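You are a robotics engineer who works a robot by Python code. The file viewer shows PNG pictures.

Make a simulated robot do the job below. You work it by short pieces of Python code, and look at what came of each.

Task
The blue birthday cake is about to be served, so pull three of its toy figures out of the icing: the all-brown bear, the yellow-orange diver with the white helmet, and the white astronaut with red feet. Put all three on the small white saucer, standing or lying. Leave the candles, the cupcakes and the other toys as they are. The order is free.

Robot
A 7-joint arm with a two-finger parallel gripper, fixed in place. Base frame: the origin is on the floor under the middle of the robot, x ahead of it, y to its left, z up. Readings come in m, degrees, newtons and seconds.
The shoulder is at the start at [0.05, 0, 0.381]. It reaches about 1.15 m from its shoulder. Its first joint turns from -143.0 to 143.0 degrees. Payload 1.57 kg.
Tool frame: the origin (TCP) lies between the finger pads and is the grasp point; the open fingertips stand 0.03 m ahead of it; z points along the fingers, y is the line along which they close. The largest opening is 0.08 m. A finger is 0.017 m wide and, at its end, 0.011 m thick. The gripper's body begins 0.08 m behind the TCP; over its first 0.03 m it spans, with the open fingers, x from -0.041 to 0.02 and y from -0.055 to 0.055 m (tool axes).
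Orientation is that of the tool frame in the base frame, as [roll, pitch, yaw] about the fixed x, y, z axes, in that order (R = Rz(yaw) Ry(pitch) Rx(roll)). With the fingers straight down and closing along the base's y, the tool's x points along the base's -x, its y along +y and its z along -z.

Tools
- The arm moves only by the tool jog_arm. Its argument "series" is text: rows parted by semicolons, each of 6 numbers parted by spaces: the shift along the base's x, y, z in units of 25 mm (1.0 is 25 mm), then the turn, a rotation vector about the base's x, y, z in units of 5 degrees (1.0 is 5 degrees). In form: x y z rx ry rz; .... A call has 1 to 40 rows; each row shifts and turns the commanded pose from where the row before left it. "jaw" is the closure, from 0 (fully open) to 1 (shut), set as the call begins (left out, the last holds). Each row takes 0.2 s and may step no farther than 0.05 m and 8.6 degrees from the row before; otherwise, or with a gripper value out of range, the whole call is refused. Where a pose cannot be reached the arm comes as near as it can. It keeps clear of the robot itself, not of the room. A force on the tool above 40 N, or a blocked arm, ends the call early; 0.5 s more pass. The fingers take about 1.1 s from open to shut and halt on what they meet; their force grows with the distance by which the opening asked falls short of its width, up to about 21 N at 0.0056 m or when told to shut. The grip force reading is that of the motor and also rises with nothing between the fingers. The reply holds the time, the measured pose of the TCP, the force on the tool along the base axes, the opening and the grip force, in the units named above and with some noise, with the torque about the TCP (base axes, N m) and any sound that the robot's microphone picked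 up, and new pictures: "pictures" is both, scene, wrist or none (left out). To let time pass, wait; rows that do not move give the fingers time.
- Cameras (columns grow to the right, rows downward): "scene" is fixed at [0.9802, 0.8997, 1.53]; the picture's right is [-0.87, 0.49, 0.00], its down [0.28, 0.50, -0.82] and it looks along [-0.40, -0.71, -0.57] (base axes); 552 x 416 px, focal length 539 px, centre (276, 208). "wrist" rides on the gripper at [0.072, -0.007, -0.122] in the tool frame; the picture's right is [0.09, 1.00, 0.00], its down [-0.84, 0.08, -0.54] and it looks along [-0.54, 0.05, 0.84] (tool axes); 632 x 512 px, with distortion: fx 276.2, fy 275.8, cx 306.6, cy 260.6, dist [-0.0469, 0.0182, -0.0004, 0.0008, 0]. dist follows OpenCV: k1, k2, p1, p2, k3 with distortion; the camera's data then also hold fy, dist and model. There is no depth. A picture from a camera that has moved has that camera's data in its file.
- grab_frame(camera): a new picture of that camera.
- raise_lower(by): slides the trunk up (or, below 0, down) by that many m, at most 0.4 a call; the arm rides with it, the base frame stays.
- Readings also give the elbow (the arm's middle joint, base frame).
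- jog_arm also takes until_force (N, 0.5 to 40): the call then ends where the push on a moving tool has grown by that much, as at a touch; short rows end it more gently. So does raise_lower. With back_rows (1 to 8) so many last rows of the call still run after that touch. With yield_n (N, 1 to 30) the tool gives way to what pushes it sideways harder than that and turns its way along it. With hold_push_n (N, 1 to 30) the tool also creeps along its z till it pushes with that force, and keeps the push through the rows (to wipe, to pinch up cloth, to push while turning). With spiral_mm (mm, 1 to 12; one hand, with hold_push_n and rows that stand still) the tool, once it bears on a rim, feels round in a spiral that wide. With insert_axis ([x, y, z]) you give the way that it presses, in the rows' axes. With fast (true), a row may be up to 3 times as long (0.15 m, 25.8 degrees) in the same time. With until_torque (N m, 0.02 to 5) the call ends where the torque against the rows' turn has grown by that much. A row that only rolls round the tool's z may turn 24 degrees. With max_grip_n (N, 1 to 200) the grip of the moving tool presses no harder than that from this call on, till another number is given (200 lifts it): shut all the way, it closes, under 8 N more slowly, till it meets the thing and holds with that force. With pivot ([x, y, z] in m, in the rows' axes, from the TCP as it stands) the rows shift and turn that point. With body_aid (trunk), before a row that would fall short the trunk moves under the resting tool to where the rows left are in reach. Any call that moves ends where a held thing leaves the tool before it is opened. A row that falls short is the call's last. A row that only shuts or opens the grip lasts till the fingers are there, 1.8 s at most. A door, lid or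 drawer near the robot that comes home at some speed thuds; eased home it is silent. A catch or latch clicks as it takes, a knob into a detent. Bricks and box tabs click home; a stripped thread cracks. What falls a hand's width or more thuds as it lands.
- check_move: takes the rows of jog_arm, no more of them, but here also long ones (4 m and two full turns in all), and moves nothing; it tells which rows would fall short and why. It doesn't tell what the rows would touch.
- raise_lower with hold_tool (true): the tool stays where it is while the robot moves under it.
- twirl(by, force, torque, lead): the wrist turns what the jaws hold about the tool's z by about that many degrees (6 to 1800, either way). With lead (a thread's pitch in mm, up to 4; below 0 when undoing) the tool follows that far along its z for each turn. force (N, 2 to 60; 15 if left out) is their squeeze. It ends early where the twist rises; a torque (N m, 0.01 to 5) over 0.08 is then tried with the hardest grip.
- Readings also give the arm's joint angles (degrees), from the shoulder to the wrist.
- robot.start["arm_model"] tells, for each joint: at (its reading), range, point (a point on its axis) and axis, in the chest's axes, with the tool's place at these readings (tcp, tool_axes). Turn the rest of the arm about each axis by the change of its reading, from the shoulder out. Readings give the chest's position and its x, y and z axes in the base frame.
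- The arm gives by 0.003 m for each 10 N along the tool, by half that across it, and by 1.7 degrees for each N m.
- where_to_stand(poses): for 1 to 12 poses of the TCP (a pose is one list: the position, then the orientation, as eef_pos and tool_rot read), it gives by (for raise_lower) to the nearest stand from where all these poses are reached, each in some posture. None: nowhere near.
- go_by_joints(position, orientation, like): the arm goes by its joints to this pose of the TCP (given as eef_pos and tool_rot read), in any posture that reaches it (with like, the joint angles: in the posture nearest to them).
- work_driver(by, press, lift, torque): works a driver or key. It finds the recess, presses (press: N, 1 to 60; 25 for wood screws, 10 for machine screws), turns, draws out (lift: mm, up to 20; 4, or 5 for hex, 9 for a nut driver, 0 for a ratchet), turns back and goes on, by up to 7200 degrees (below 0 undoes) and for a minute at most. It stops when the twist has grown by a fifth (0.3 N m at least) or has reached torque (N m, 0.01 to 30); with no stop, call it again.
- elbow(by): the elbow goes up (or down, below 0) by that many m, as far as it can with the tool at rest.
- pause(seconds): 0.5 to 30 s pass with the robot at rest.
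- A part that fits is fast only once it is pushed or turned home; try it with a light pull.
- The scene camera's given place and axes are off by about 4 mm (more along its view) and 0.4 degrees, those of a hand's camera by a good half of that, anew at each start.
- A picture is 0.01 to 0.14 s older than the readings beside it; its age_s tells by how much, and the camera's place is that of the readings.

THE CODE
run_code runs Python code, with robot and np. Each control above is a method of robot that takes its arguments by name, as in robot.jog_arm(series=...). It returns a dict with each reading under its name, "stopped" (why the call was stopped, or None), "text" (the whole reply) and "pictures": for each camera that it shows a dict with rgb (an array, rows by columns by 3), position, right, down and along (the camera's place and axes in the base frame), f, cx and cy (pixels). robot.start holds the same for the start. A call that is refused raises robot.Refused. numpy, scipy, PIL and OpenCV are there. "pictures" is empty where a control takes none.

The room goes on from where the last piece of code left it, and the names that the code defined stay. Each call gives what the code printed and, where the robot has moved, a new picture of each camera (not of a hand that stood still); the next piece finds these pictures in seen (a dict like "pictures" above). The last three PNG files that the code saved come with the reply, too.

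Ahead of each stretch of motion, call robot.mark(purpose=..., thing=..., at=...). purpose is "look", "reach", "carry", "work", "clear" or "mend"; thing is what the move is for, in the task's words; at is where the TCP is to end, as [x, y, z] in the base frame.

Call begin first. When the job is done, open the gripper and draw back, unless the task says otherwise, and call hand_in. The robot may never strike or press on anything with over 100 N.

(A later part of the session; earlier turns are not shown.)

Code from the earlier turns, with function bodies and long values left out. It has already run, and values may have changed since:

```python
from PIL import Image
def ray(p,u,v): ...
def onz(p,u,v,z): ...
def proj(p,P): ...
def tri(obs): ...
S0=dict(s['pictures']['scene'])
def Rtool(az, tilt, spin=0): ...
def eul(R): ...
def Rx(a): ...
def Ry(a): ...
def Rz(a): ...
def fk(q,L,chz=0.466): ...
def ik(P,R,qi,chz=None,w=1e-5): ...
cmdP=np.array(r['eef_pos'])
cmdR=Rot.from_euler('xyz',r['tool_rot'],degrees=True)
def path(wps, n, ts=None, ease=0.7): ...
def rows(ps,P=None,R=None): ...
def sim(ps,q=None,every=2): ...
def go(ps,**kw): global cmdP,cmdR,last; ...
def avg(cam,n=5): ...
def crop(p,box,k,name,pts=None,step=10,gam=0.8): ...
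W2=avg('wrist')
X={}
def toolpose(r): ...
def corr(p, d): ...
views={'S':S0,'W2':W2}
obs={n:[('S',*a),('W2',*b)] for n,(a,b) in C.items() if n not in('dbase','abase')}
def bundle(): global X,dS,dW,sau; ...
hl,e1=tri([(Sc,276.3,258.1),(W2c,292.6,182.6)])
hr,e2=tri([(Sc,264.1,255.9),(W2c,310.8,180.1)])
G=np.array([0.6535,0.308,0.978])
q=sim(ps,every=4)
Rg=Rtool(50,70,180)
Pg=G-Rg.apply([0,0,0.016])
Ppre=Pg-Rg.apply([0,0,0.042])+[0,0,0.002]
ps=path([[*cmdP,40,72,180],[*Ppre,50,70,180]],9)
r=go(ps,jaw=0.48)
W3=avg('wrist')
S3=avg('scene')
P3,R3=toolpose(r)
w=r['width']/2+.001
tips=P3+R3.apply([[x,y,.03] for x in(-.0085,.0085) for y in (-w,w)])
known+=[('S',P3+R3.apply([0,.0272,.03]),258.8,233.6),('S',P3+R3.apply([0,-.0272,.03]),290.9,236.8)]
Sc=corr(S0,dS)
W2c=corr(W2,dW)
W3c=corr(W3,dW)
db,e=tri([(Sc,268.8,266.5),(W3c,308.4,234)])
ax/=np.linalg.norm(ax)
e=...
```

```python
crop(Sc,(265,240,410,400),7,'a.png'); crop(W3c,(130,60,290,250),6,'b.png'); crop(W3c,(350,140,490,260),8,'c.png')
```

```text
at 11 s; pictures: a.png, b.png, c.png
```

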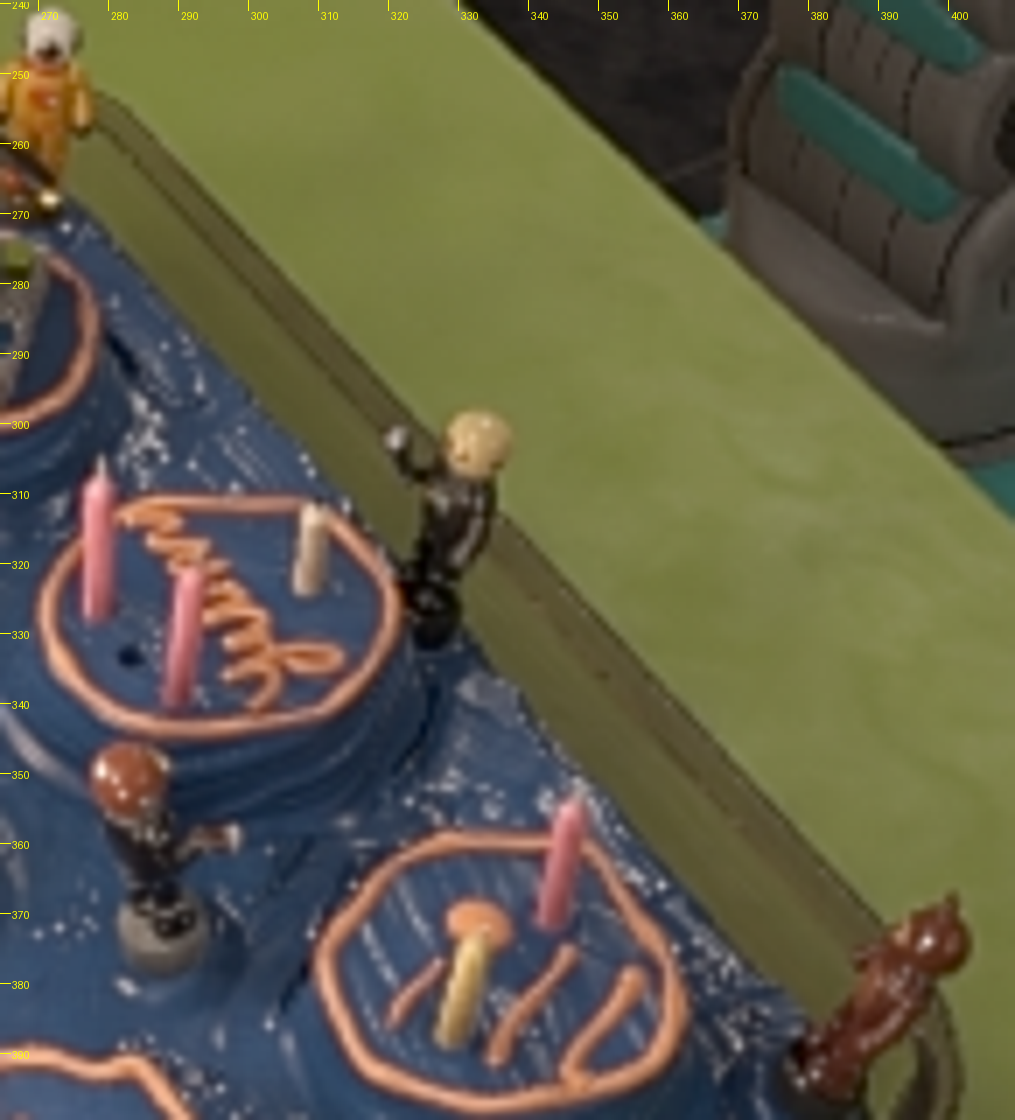

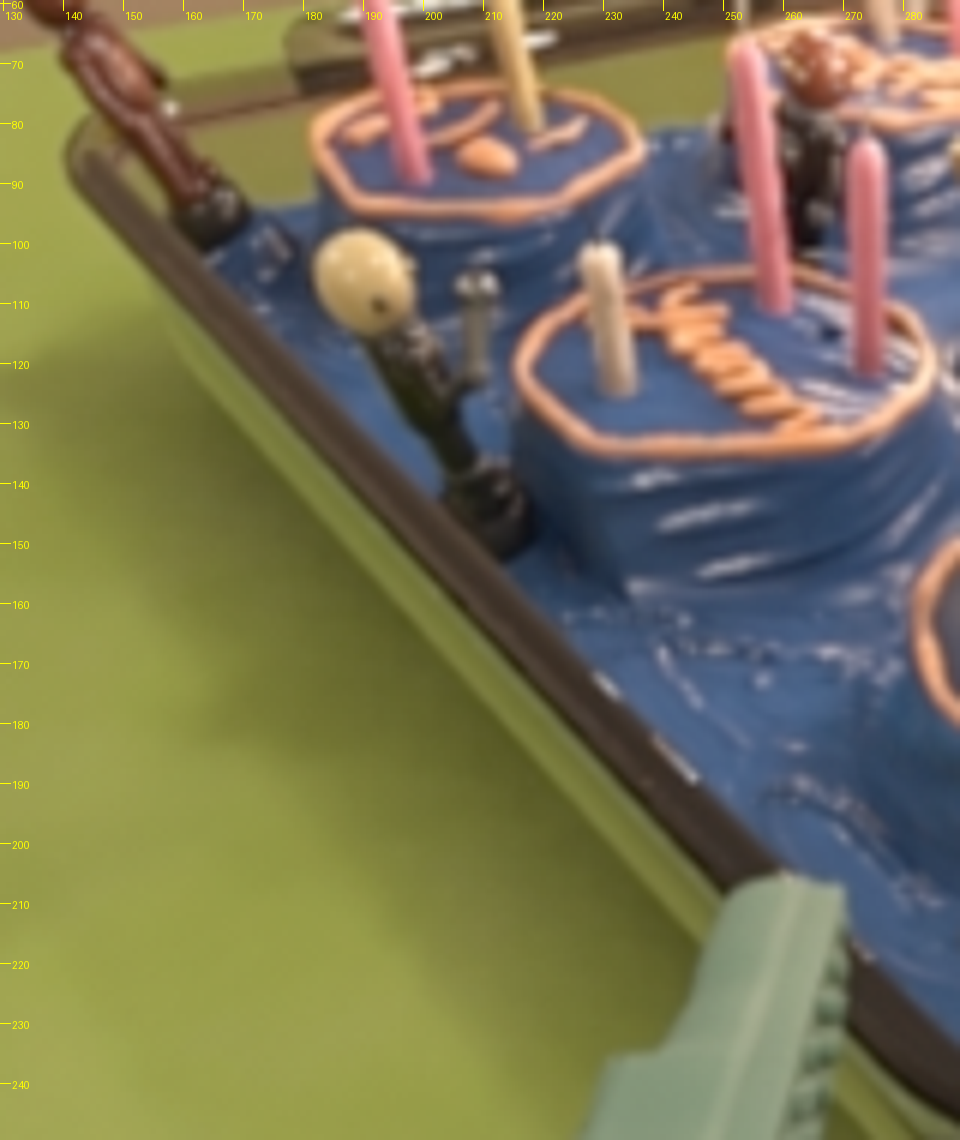

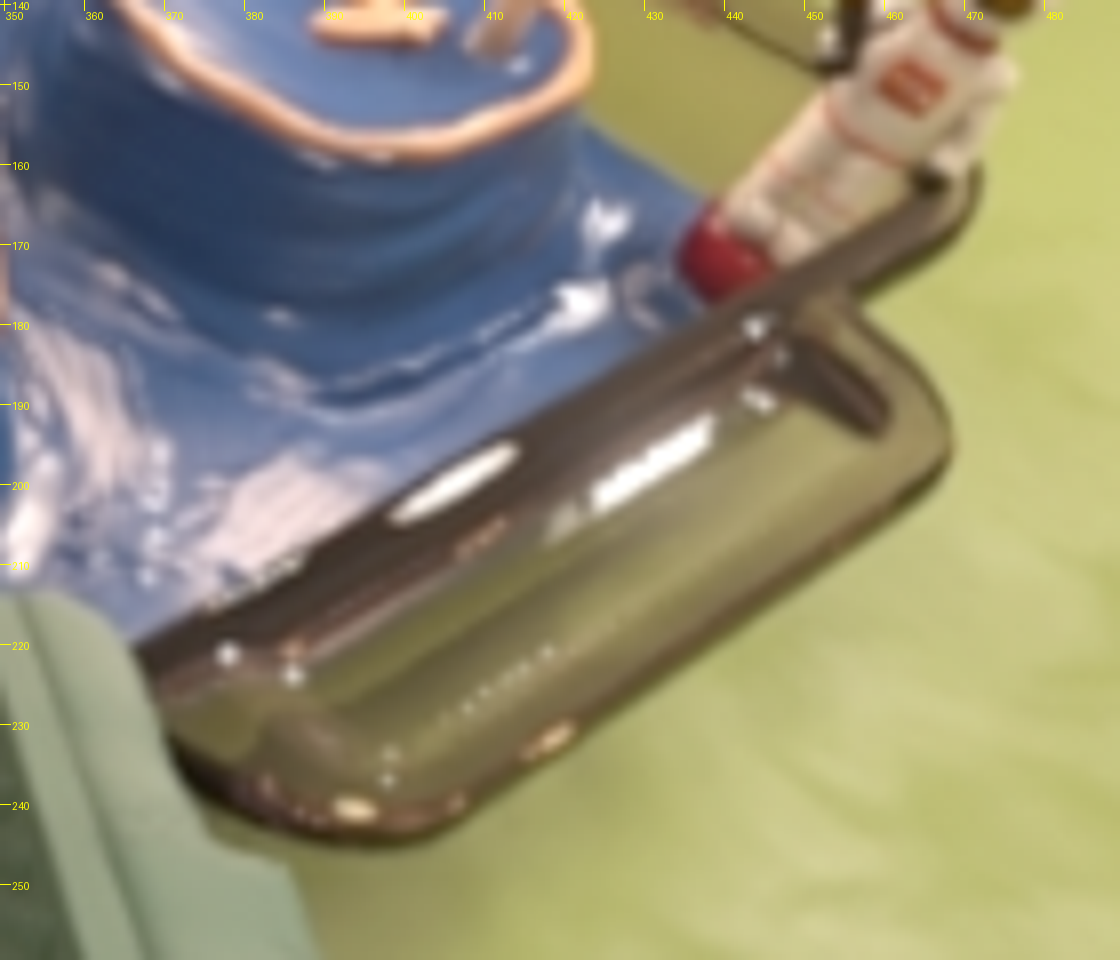

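```python
def plane(p,a,b):
    o,d1=ray(p,*a);_,d2=ray(p,*b);n=np.cross(d1,d2);return o,n/np.linalg.norm(n)
def hit(p,uv,pl):
    o,d=ray(p,*uv);return o+d*((pl[0]-o)@pl[1])/(d@pl[1])
sp=lambda x,y:(265+x/7-.5,240+y/7-.5); wp=lambda x,y:(130+x/6-.5,60+y/6-.5)
pl=plane(Sc,sp(200,205),sp(800,865))
print([hit(W3c,wp(*a),pl) for a in [(150,255),(400,505),(700,820)]])
# near end: scene centre line from the earlier crops
pl=plane(Sc,(140+1000/14-.5,265+72/14-.5),(230+100/14-.5,230+460/14-.5))
print([hit(W3c,(350+x/8-.5,140+y/8-.5),pl) for x,y in [(200,640),(500,478),(900,245)]])
print([onz(W3c,u,v,.961) for u,v in [(312,247),(371,222),(462,170),(471,161),(397,245),(468,195),(146,86)]])
```

```text
[array([0.6337, 0.5581, 0.9594]), array([0.635 , 0.4513, 0.9613]), array([0.6353, 0.3603, 0.9616])]
[array([0.7045, 0.2841, 0.9603]), array([0.7481, 0.2817, 0.9623]), array([0.8195, 0.279 , 0.9668])]
[array([0.6458, 0.29  , 0.961 ]), array([0.6994, 0.2834, 0.961 ]), array([0.8303, 0.2822, 0.961 ]), array([0.8539, 0.2859, 0.961 ]), array([0.6984, 0.256 , 0.961 ]), array([0.8   , 0.2572, 0.961 ]), array([0.6392, 0.5996, 0.961 ])]
at 11 s; pictures: none, as the robot has not moved
```

```python
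G=np.array([0.6538,0.3060,0.9785]); og=(54,73,176)
Rg=Rtool(*og); Pg=G-Rg.apply([0,0,0.018]); print(Pg)
robot.mark(purpose='reach',thing='yellow-orange diver with the white helmet',at=Pg.tolist())
ps=path([[*cmdP,50,70,180],[*Pg,*og]],8)
r=go(ps,jaw=0.57,until_force=4)
W4=avg('wrist',3); S4=avg('scene',3); P4,R4=toolpose(r)
print(R4.inv().apply(G-P4))
crop(corr(W4,dW),(250,170,370,290),8,'a.png',np.vstack([X['dhead'],G]))
crop(corr(S4,dS),(235,205,315,285),12,'b.png',np.vstack([X['dhead'],G]))
```

```text
[0.6437 0.2921 0.9838]
rows 8 max step 0.0066 m 1.19 deg
t: 13.3
eef_pos: [0.6438, 0.2911, 0.9851]
tool_rot: [167.5, -72.6, 66.9]
force: [-0.2, 1.2, 0.3]
moment: [0.0, -0.01, 0.02]
width: 0.0341
gripper_force: 0.0
joint angles: [-12.9, 4.0, 2.9, 18.6, 57.0, 15.5, 108.1]
elbow: [0.2672, 0.0219, 1.0591]
joints allow a turn about the tool's z of: [60.0, -320.0]
trunk travel left (down, up): [-0.206, 0.004]
chest position: [0.0008, 0.0001, 0.5707]
chest axes: [[1.0, 0.0, -0.0013], [0.0, 1.0, -0.0014], [0.0013, 0.0014, 1.0]]
err [ 0.0001 -0.001   0.0013] [ 0.0877  0.0777 -0.2142]
[-0.001  -0.0008  0.0191]
at 13 s; pictures: scene, wrist, a.png, b.png
```

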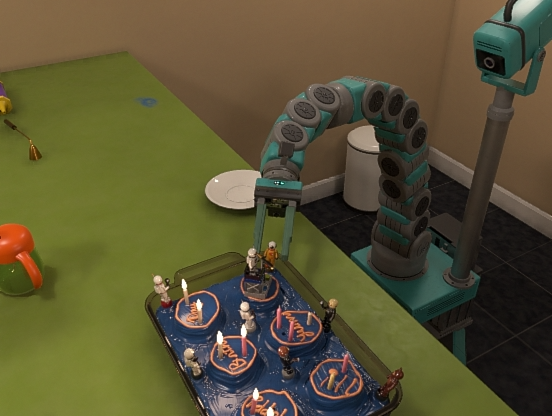

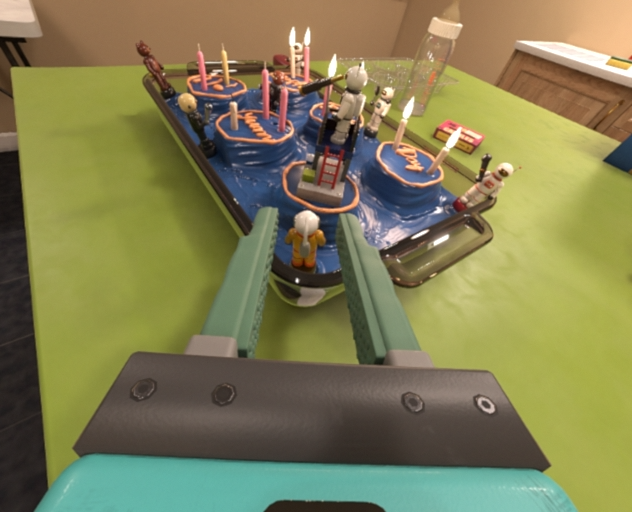

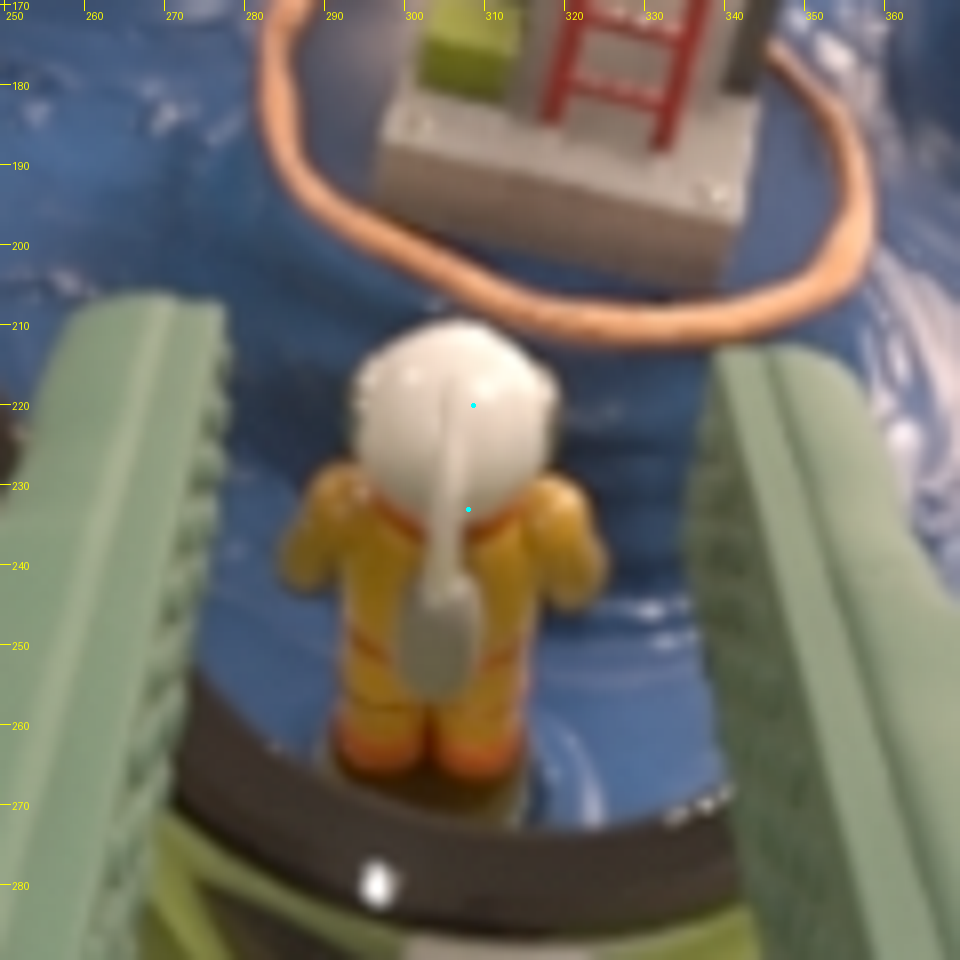

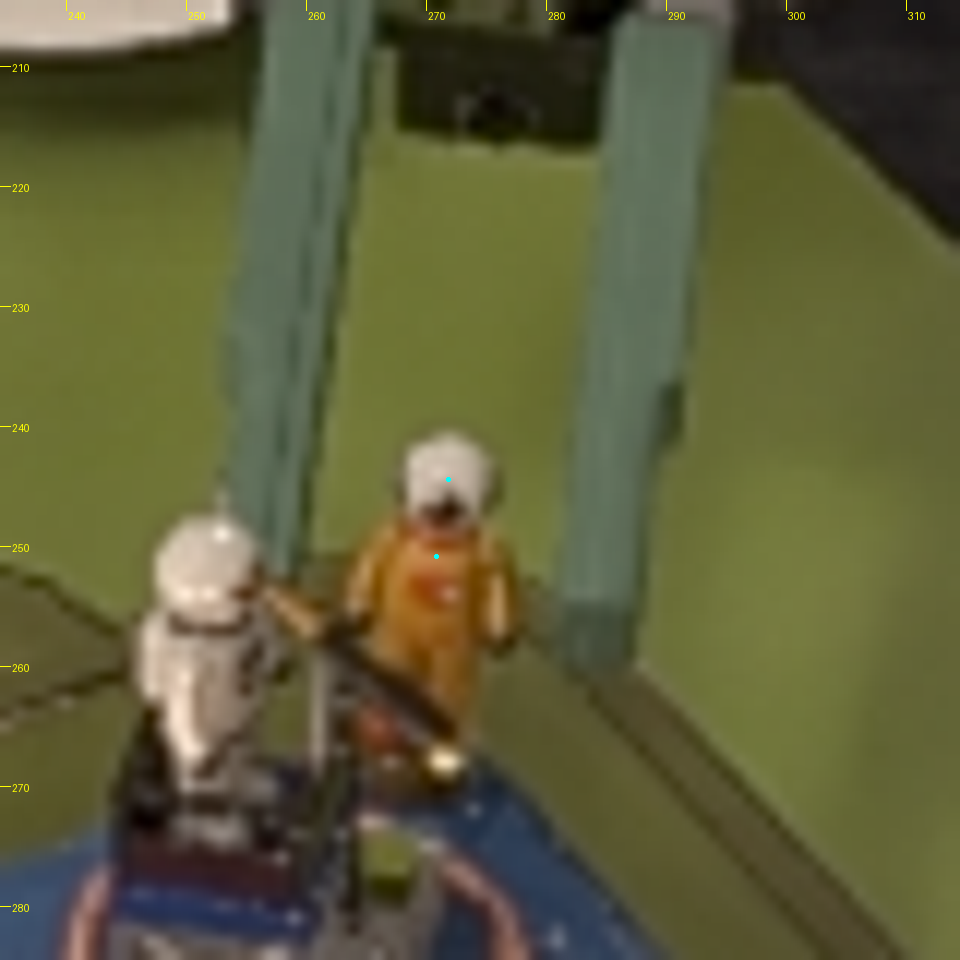

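```python
r=go([(cmdP+[0,0.0007,-0.0007],cmdR)]*5,jaw=1,max_grip_n=15)
W5=avg('wrist',3); S5=avg('scene',3); P5,R5=toolpose(r)
crop(corr(W5,dW),(250,170,370,290),8,'a.png',np.vstack([X['dhead'],G]))
crop(corr(S5,dS),(235,205,315,285),12,'b.png',np.vstack([X['dhead'],G]))
```

```text
rows 5 max step 0.0010 m 0.00 deg
t: 15.0
eef_pos: [0.6438, 0.2912, 0.9847]
tool_rot: [167.9, -72.3, 66.6]
force: [-0.3, 0.5, -0.2]
mean force: [-0.04, 0.2, 0.29]
moment: [0.03, 0.01, 0.03]
width: 0.023
gripper_force: 13.7
joint angles: [-12.8, 4.1, 2.8, 18.5, 57.0, 15.6, 108.4]
elbow: [0.2687, 0.0245, 1.0604]
joints allow a turn about the tool's z of: [70.0, -320.0]
trunk travel left (down, up): [-0.206, 0.004]
chest position: [0.0008, 0.0001, 0.5707]
chest axes: [[1.0, 0.0, -0.0013], [0.0, 1.0, -0.0014], [0.0013, 0.0014, 1.0]]
err [ 0.0001 -0.0016  0.0016] [-0.1408  0.3066 -0.1332]
at 15 s; pictures: scene, wrist, a.png, b.png
```

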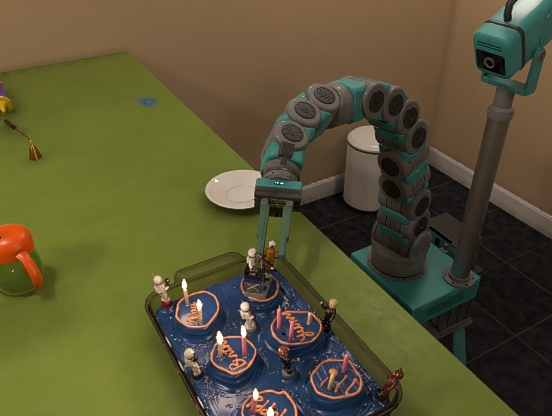

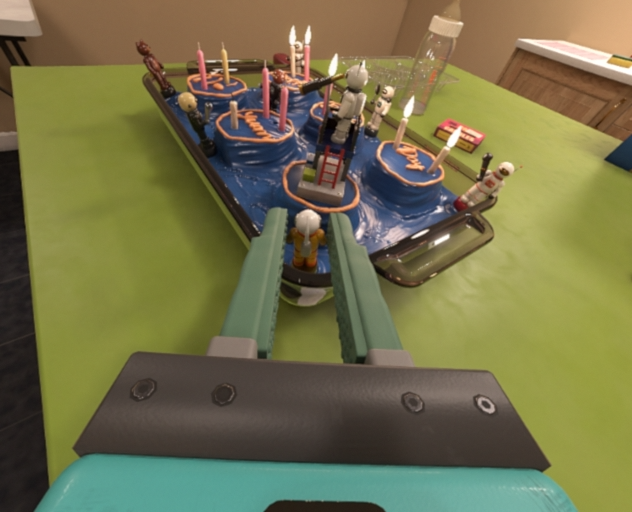

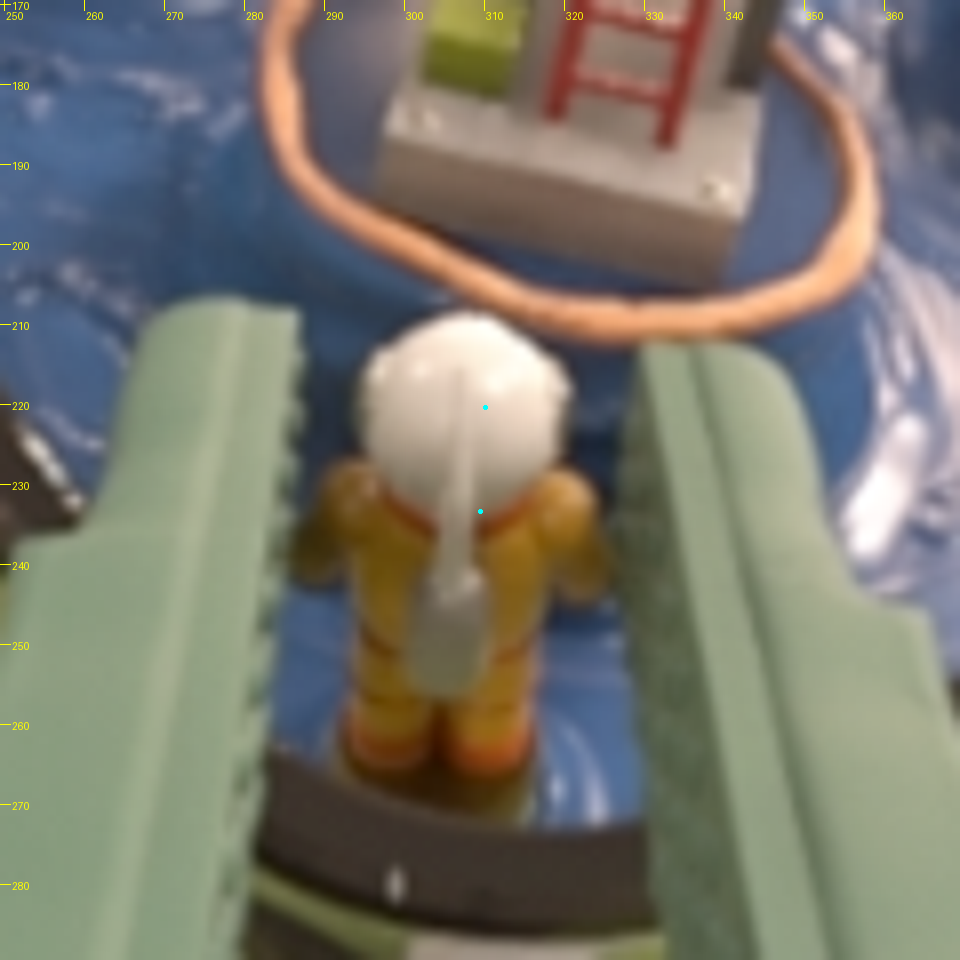

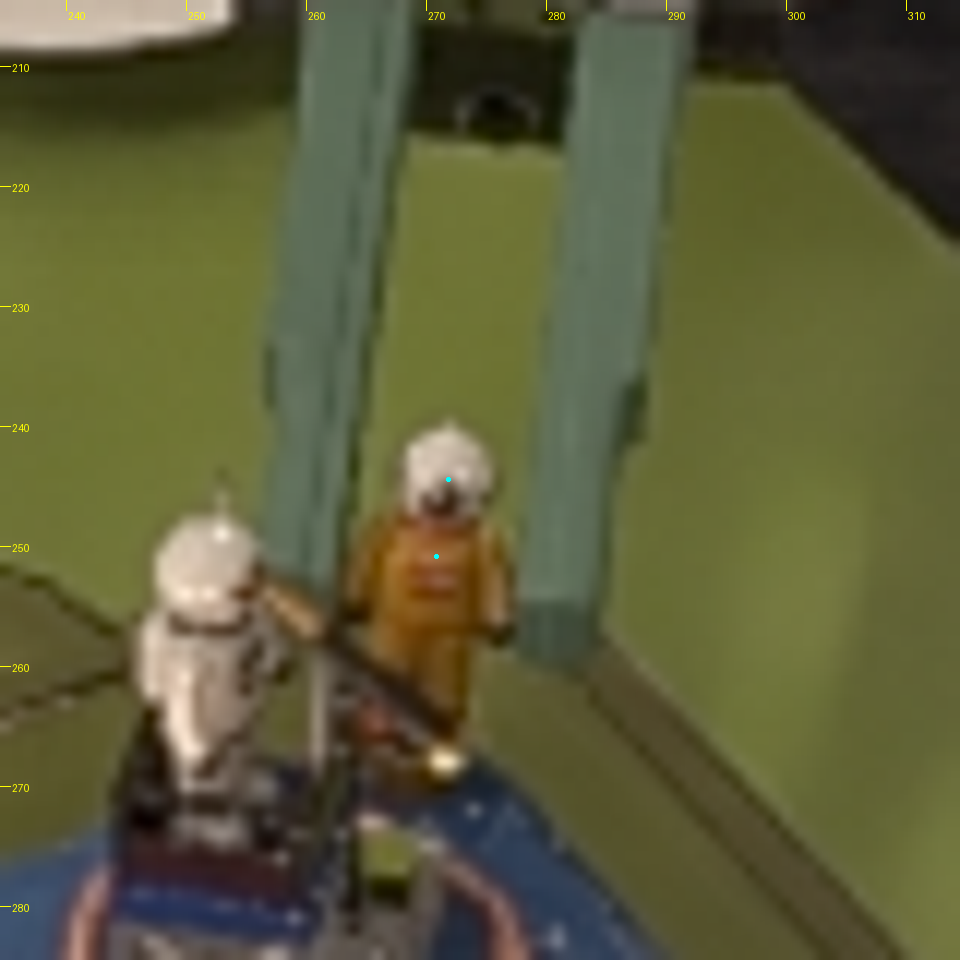

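```python
Pl=cmdP+np.array([-0.16,-0.09,0.98])*0.055
robot.mark(purpose='work',thing='yellow-orange diver with the white helmet',at=Pl.tolist())
ps=path([[*cmdP,*og],[*Pl,*og]],10,ease=0.9)
r=go(ps)
W6=avg('wrist',5); S6=avg('scene',5); P6,R6=toolpose(r)
crop(corr(W6,dW),(250,170,370,290),8,'a.png')
crop(corr(S6,dS),(235,195,315,275),12,'b.png')
```

```text
rows 10 max step 0.0079 m 0.00 deg
t: 17.0
eef_pos: [0.6354, 0.2886, 1.0311]
tool_rot: [167.6, -72.4, 66.7]
force: [-0.2, -0.2, 0.2]
moment: [0.0, 0.01, 0.05]
width: 0.0178
gripper_force: 0.0
joint angles: [-9.3, 4.2, 0.7, 16.2, 55.9, 17.8, 116.9]
elbow: [0.2601, 0.0278, 1.0738]
joints allow a turn about the tool's z of: [50.0, -310.0]
trunk travel left (down, up): [-0.205, 0.005]
chest position: [0.0007, 0.0001, 0.5707]
chest axes: [[1.0, 0.0, -0.0012], [0.0, 1.0, -0.0014], [0.0012, 0.0014, 1.0]]
stopped in row 9: the held thing left the tool; the commanded pose is now the measured one
err [0. 0. 0.] [0. 0. 0.]
at 17 s; pictures: scene, wrist, a.png, b.png
```

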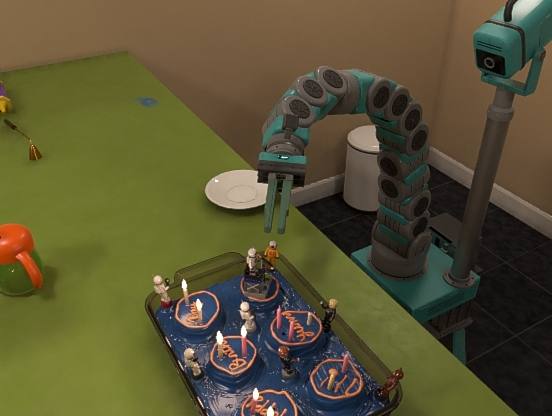

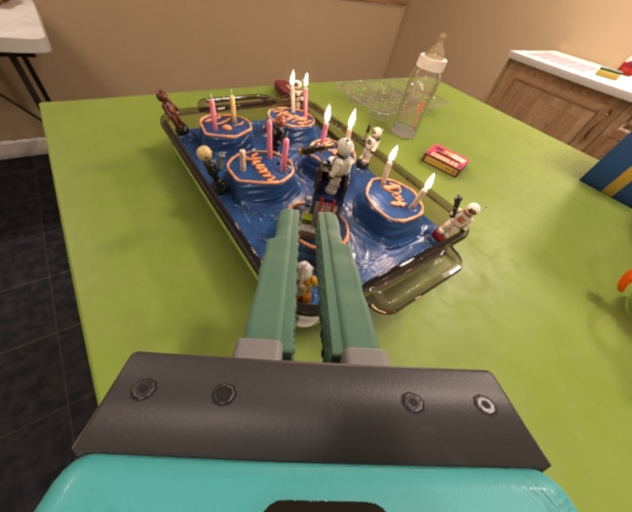

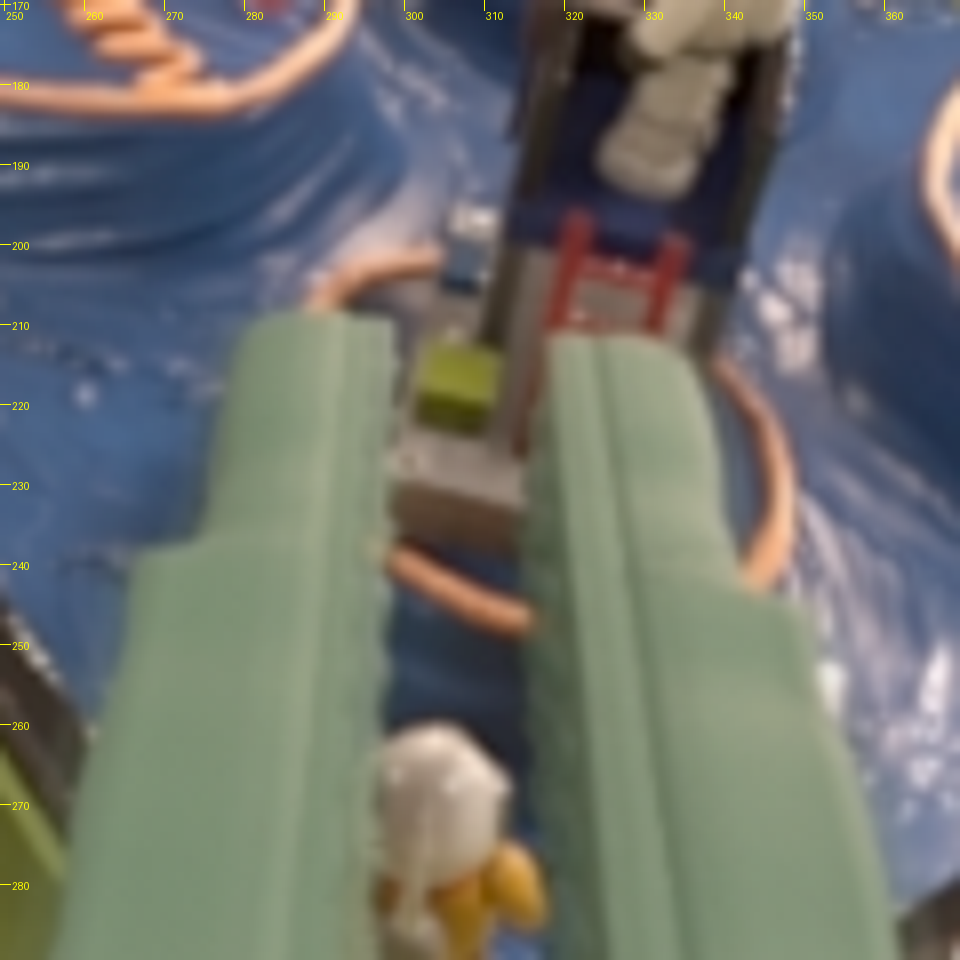

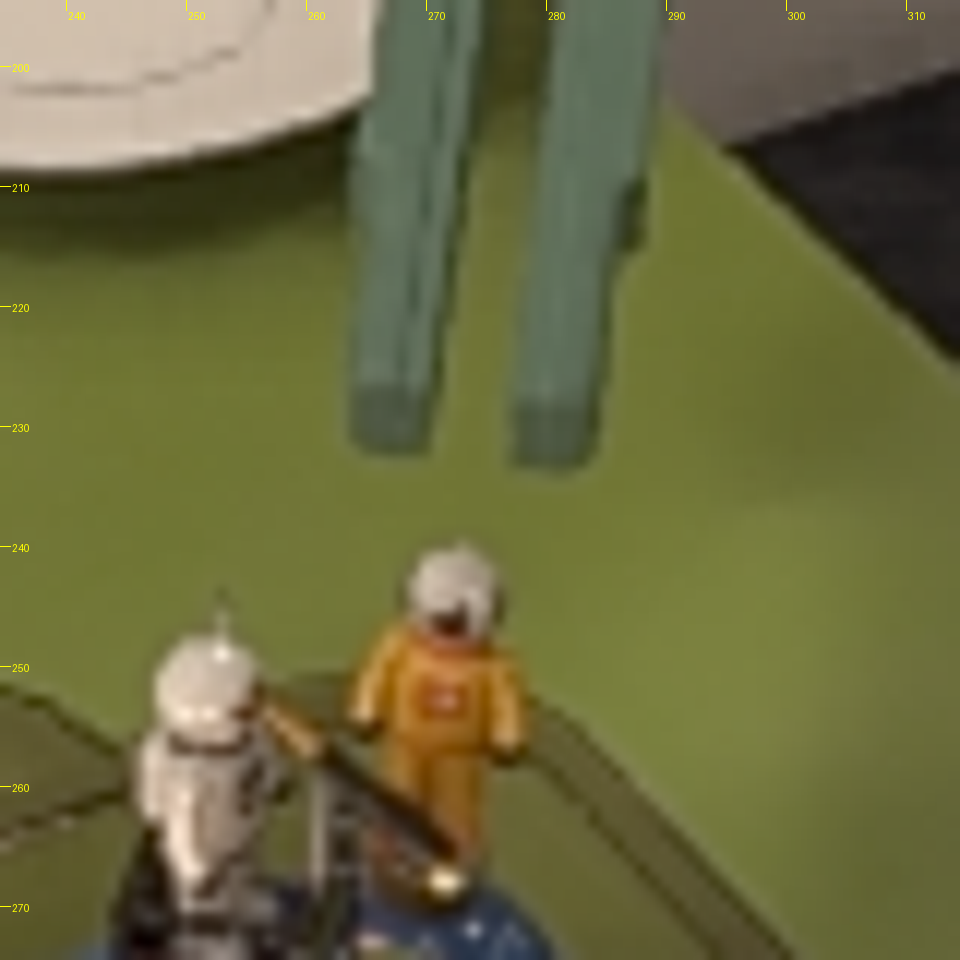

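```python
W6c=corr(W6,dW); S6c=corr(S6,dS)
ims=[]
for p in (S3,S5,S6):
    crop(corr(p,dS),(256,236,286,276),16,'t.png',step=5,gam=0.65); ims.append(np.array(Image.open('t.png')))
import os; os.remove('t.png')
Image.fromarray(np.hstack(ims)).save('a.png')
crop(W6c,(280,245,335,330),12,'b.png',step=5)
print(tri([(S6c,272.3,243.9),(W6c,303.5,270.3)]),tri([(S6c,265,252.6),(W6c,314.7,282.3)]),tri([(S6c,267.2,248.2),(W6c,313,277.3)]))
```

```text
(array([0.6485, 0.3031, 0.9886]), [0.0008, 0.0008]) (array([0.6594, 0.2993, 0.9721]), [0.0015, 0.0015]) (array([0.6559, 0.2996, 0.9802]), [0.0011, 0.0011])
at 17 s; pictures: a.png, b.png
```

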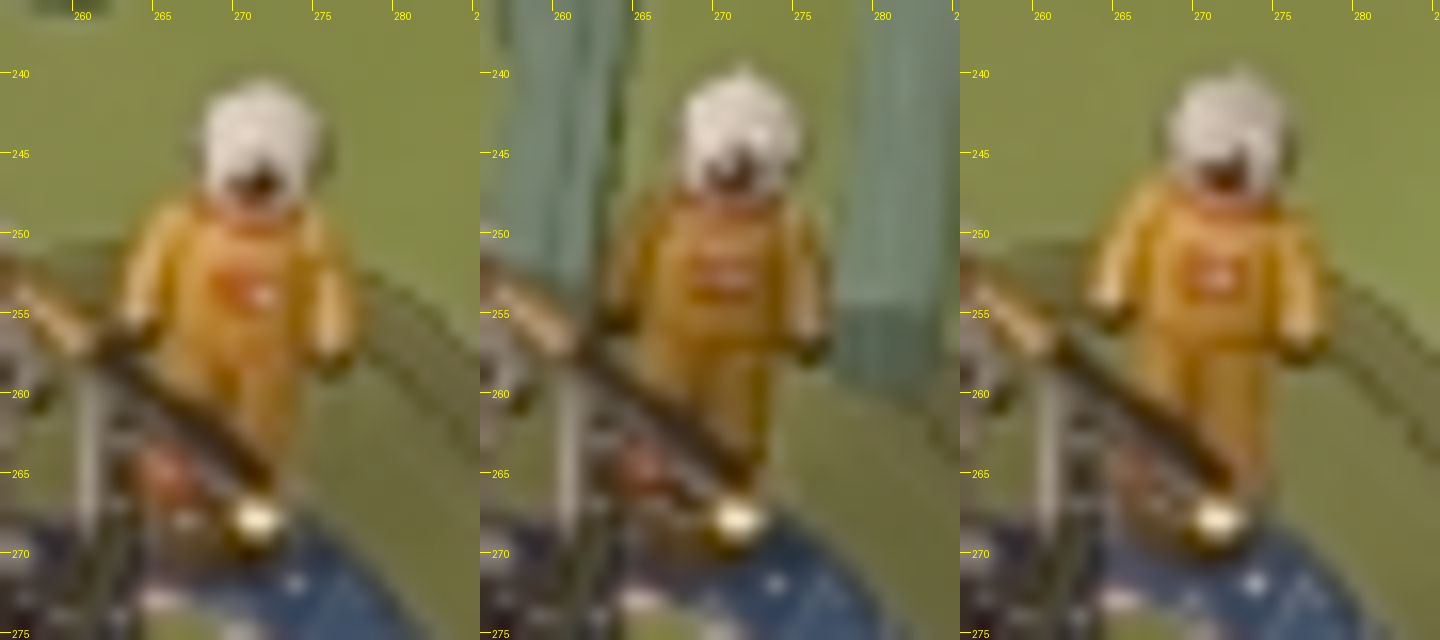

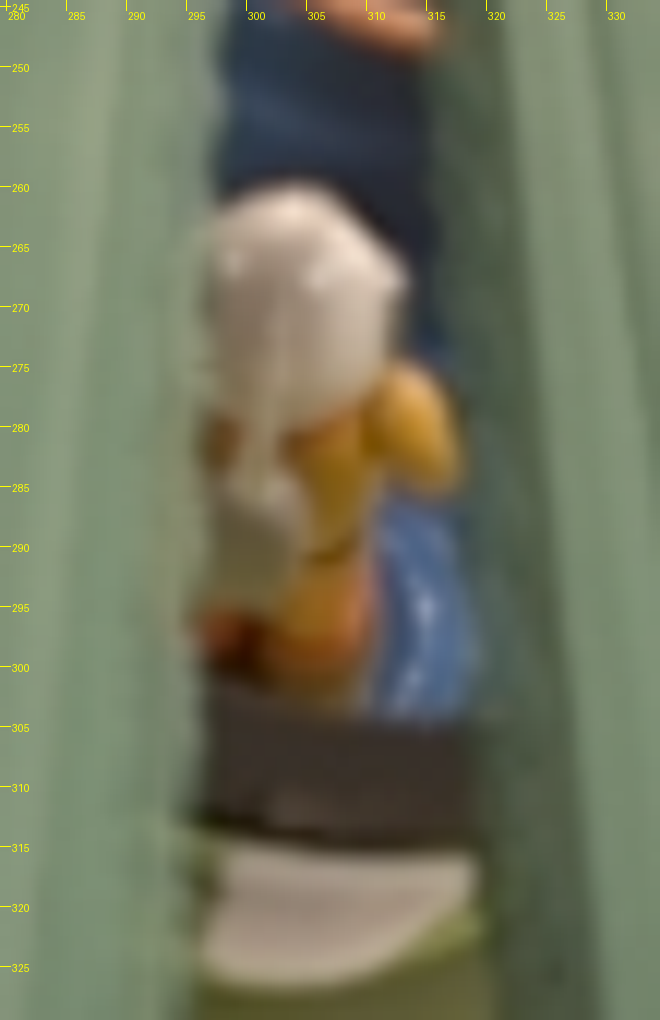

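```python
og0=og
G=np.array([0.6522,0.3060,0.9742]); og=(49,80,179)
Rg=Rtool(*og); Pg=G-Rg.apply([0,0,0.012]); print(Pg)
robot.mark(purpose='mend',thing='yellow-orange diver with the white helmet',at=Pg.tolist())
ps=[(cmdP,cmdR)]*2+path([[*cmdP,*og0],[*Pg,*og]],11,ease=0.9)
r=go(ps,jaw=0.56,max_grip_n=200,until_force=3)
W7=avg('wrist',3); S7=avg('scene',3); P7,R7=toolpose(r)
print(R7.inv().apply(G-P7))
crop(corr(W7,dW),(250,180,370,300),8,'a.png',np.vstack([G]))
crop(corr(S7,dS),(235,205,315,285),12,'b.png',np.vstack([G]))
```

```text
[0.6444 0.2971 0.9763]
rows 13 max step 0.0074 m 1.25 deg
t: 21.1
eef_pos: [0.6446, 0.2959, 0.9764]
tool_rot: [173.4, -79.9, 55.7]
force: [0.6, 0.8, 0.8]
moment: [0.01, -0.01, -0.04]
width: 0.0357
gripper_force: 0.1
joint angles: [-22.4, 2.7, 8.7, 21.7, 60.2, 9.3, 97.7]
elbow: [0.2636, 0.0062, 1.0495]
joints allow a turn about the tool's z of: [80.0, -350.0]
trunk travel left (down, up): [-0.205, 0.005]
chest position: [0.0007, 0.0001, 0.5707]
chest axes: [[1.0, 0.0, -0.0013], [0.0, 1.0, -0.0014], [0.0013, 0.0014, 1.0]]
err [ 0.0002 -0.0012  0.0001] [-0.1361 -0.1072  0.0271]
[ 0.     -0.0009  0.0128]
at 21 s; pictures: scene, wrist, a.png, b.png
```

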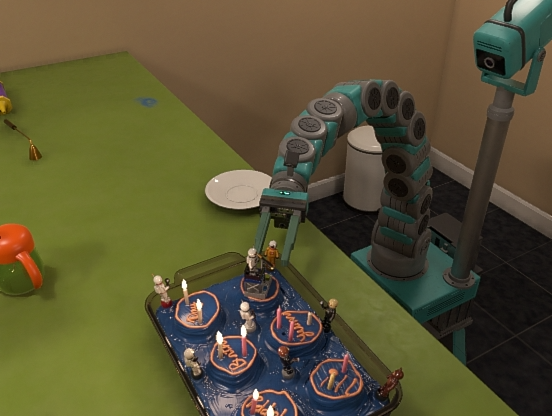

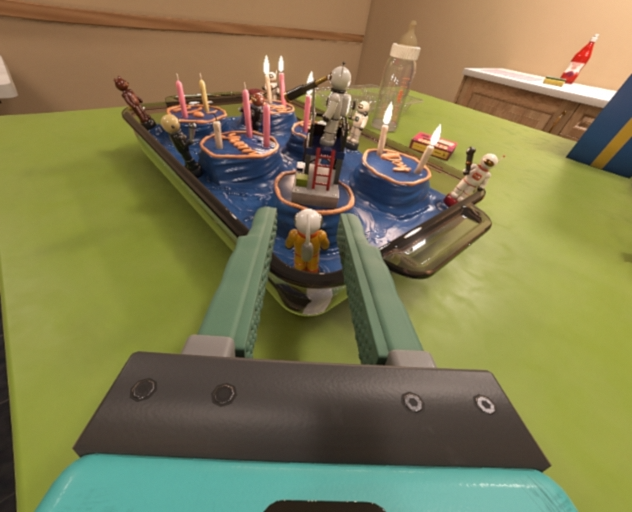

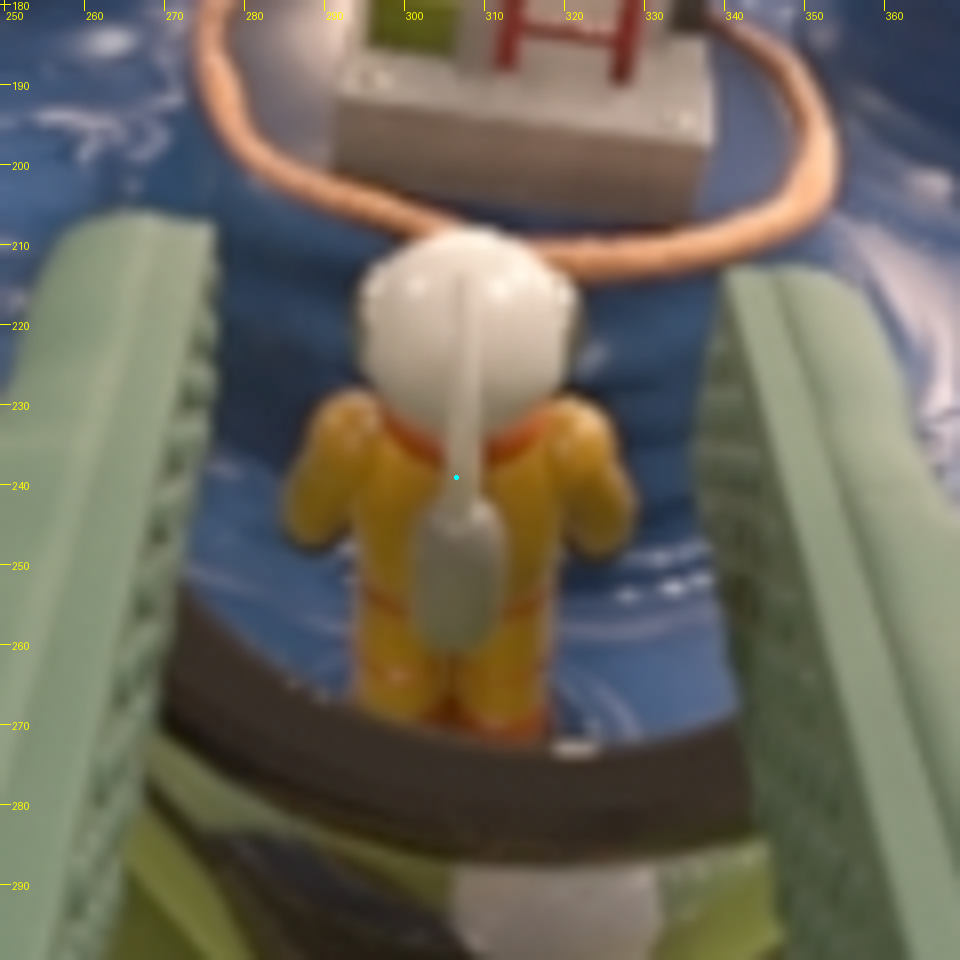

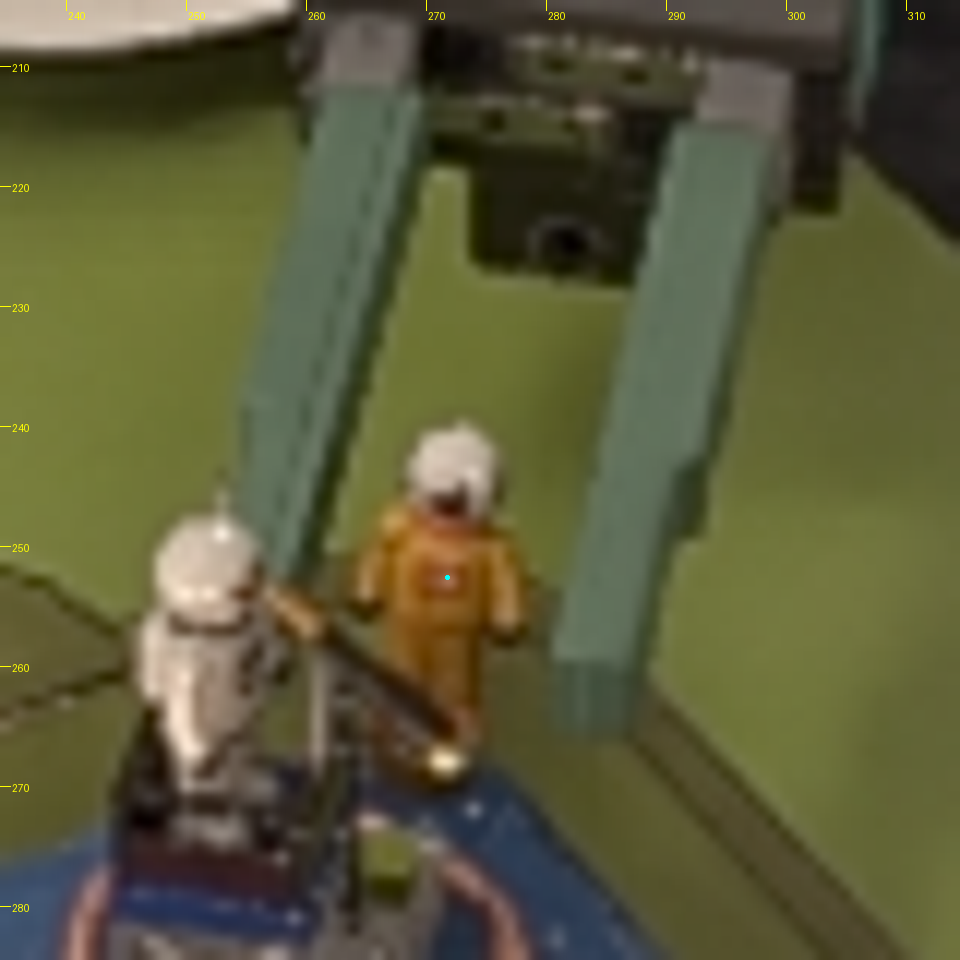

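```python
W7c=corr(W7,dW)
for a,b in [((277.2,254.3),(288.8,243.5)),((265.3,251.8),(324.3,244.5)),((272.3,243.9),(307.8,222)),((276,249.8),(293.5,232.5)),((267.2,248),(321.3,233.2))]:
    x,e=tri([(Sc,*a),(W7c,*b)]); print(x,e,R7.inv().apply(x-P7))
W5c=corr(W5,dW)
for a,b in [((276.5,253.8),(289,238.5)),((264.7,252.5),(321.8,240.8)),((271.8,243.9),(307.5,222))]:
    x,e=tri([(Sc,*a),(W5c,*b)]); print('first',x,e,R5.inv().apply(x-P5))
crop(W7c,(420,130,520,225),11,'a.png',np.vstack([X['ahead'],X['torch'],X['aant']]),step=5)
```

```text
[0.6446 0.311  0.9711] [0.0003, 0.0003] [-0.003  -0.0099  0.0122]
[0.6592 0.2981 0.973 ] [0.0007, 0.0007] [-0.0016  0.0095  0.0117]
[0.6488 0.3029 0.9887] [0.0004, 0.0004] [ 0.0135 -0.0011  0.0058]
[0.6456 0.309  0.9795] [0.0004, 0.0004] [ 0.005  -0.0078  0.0099]
[0.6564 0.2995 0.9809] [0.0005, 0.0005] [0.0061 0.0067 0.0096]
first [0.6455 0.3115 0.9729] [0.0009, 0.0009] [-0.0054 -0.011   0.0202]
first [0.6611 0.3008 0.9742] [0.0012, 0.0012] [-0.0053  0.008   0.0203]
first [0.6501 0.3043 0.9901] [0.0008, 0.0008] [ 0.0095 -0.002   0.012 ]
at 21 s; pictures: a.png
```

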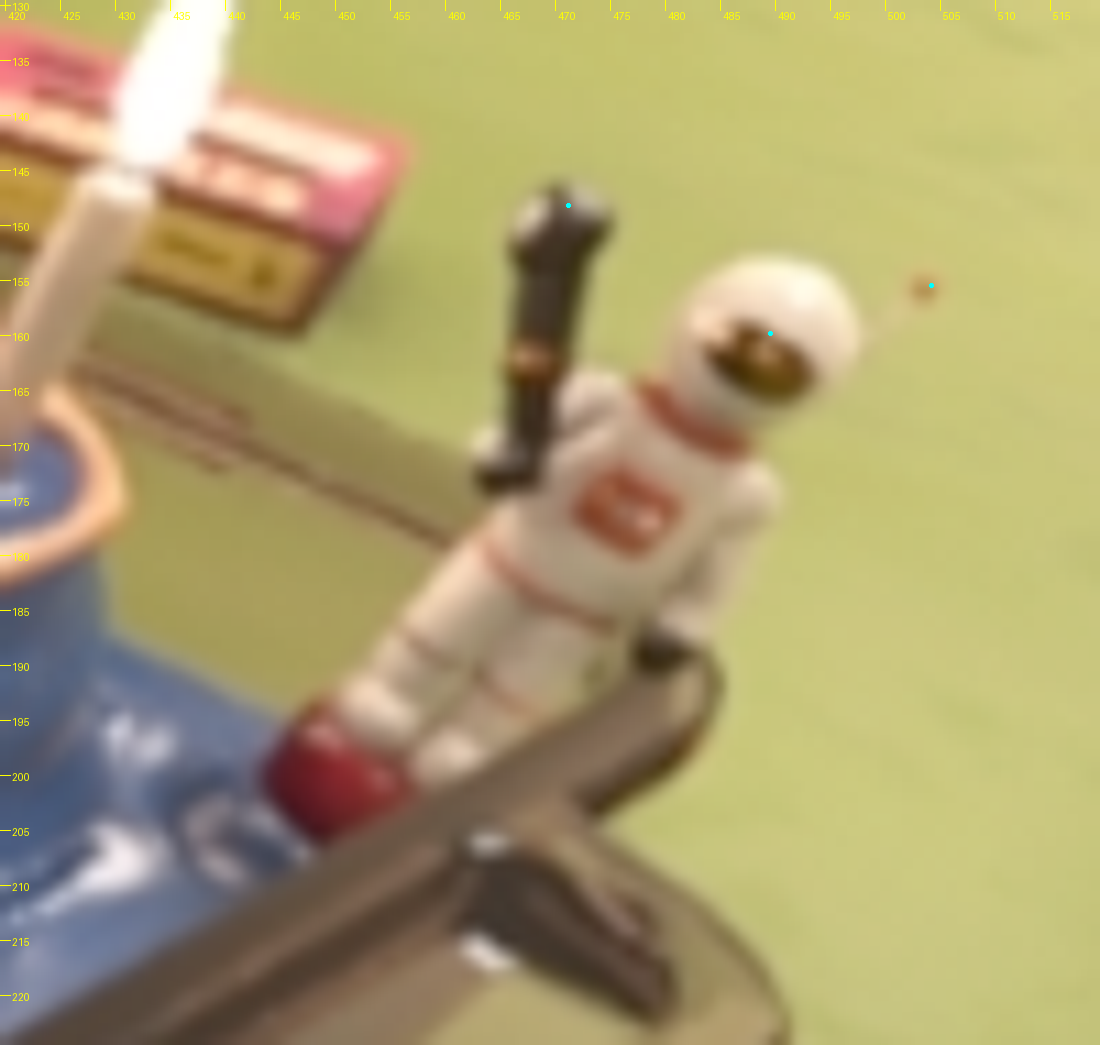

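```python
r=go([(cmdP,cmdR)]*4,jaw=1)
W8=avg('wrist',2)
up=np.array([-0.12,-0.09,0.99])
robot.mark(purpose='work',thing='yellow-orange diver with the white helmet',at=(cmdP+up*0.05).tolist())
r=go(path([[*cmdP,*og],[*(cmdP+up*0.009),*og]],6,ease=0.3))
W9=avg('wrist',3); S9=avg('scene',3); P9,R9=toolpose(r)
def multi(lst,name):
    ims=[]
    for p,box,k,*pts in lst:
        crop(p,box,k,'t.png',pts[0] if pts else None); ims.append(np.array(Image.open('t.png')))
    os.remove('t.png'); h=max(i.shape[0] for i in ims)
    Image.fromarray(np.hstack([np.pad(i,((0,h-i.shape[0]),(0,4),(0,0))) for i in ims])).save(name)
multi([(W8,(270,190,345,300),7),(W9,(270,190,345,300),7),(S9,(250,220,295,280),12)],'a.png')
```

```text
rows 4 max step 0.0000 m 0.00 deg
t: 23.5
eef_pos: [0.6434, 0.296, 0.9768]
tool_rot: [173.7, -80.2, 55.5]
force: [0.2, -1.1, -0.5]
mean force: [0.13, 0.02, 0.2]
moment: [0.02, 0.02, -0.01]
width: 0.0229
gripper_force: 21.1
joint angles: [-22.9, 2.5, 9.1, 21.8, 60.3, 9.0, 97.0]
elbow: [0.2623, 0.0015, 1.0447]
joints allow a turn about the tool's z of: [80.0, -350.0]
trunk travel left (down, up): [-0.205, 0.005]
chest position: [0.0007, 0.0001, 0.5707]
chest axes: [[1.0, 0.0, -0.0012], [0.0, 1.0, -0.0014], [0.0012, 0.0014, 1.0]]
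err [-0.001  -0.0011  0.0005] [ 0.1408 -0.2341  0.1222]
rows 6 max step 0.0017 m 0.00 deg
t: 25.1
eef_pos: [0.6418, 0.2958, 0.9859]
tool_rot: [173.7, -80.2, 55.5]
force: [0.2, -0.4, 0.4]
moment: [0.0, 0.0, 0.02]
width: 0.0229
gripper_force: 21.1
joint angles: [-21.8, 2.5, 8.1, 21.5, 60.4, 9.6, 99.1]
elbow: [0.2578, 0.006, 1.0496]
joints allow a turn about the tool's z of: [70.0, -350.0]
trunk travel left (down, up): [-0.205, 0.005]
chest position: [0.0007, 0.0001, 0.5707]
chest axes: [[1.0, 0.0, -0.0012], [0.0, 1.0, -0.0014], [0.0012, 0.0014, 1.0]]
err [-0.0016 -0.0005  0.0007] [ 0.1408 -0.2341  0.1222]
at 25 s; pictures: scene, wrist, a.png
```

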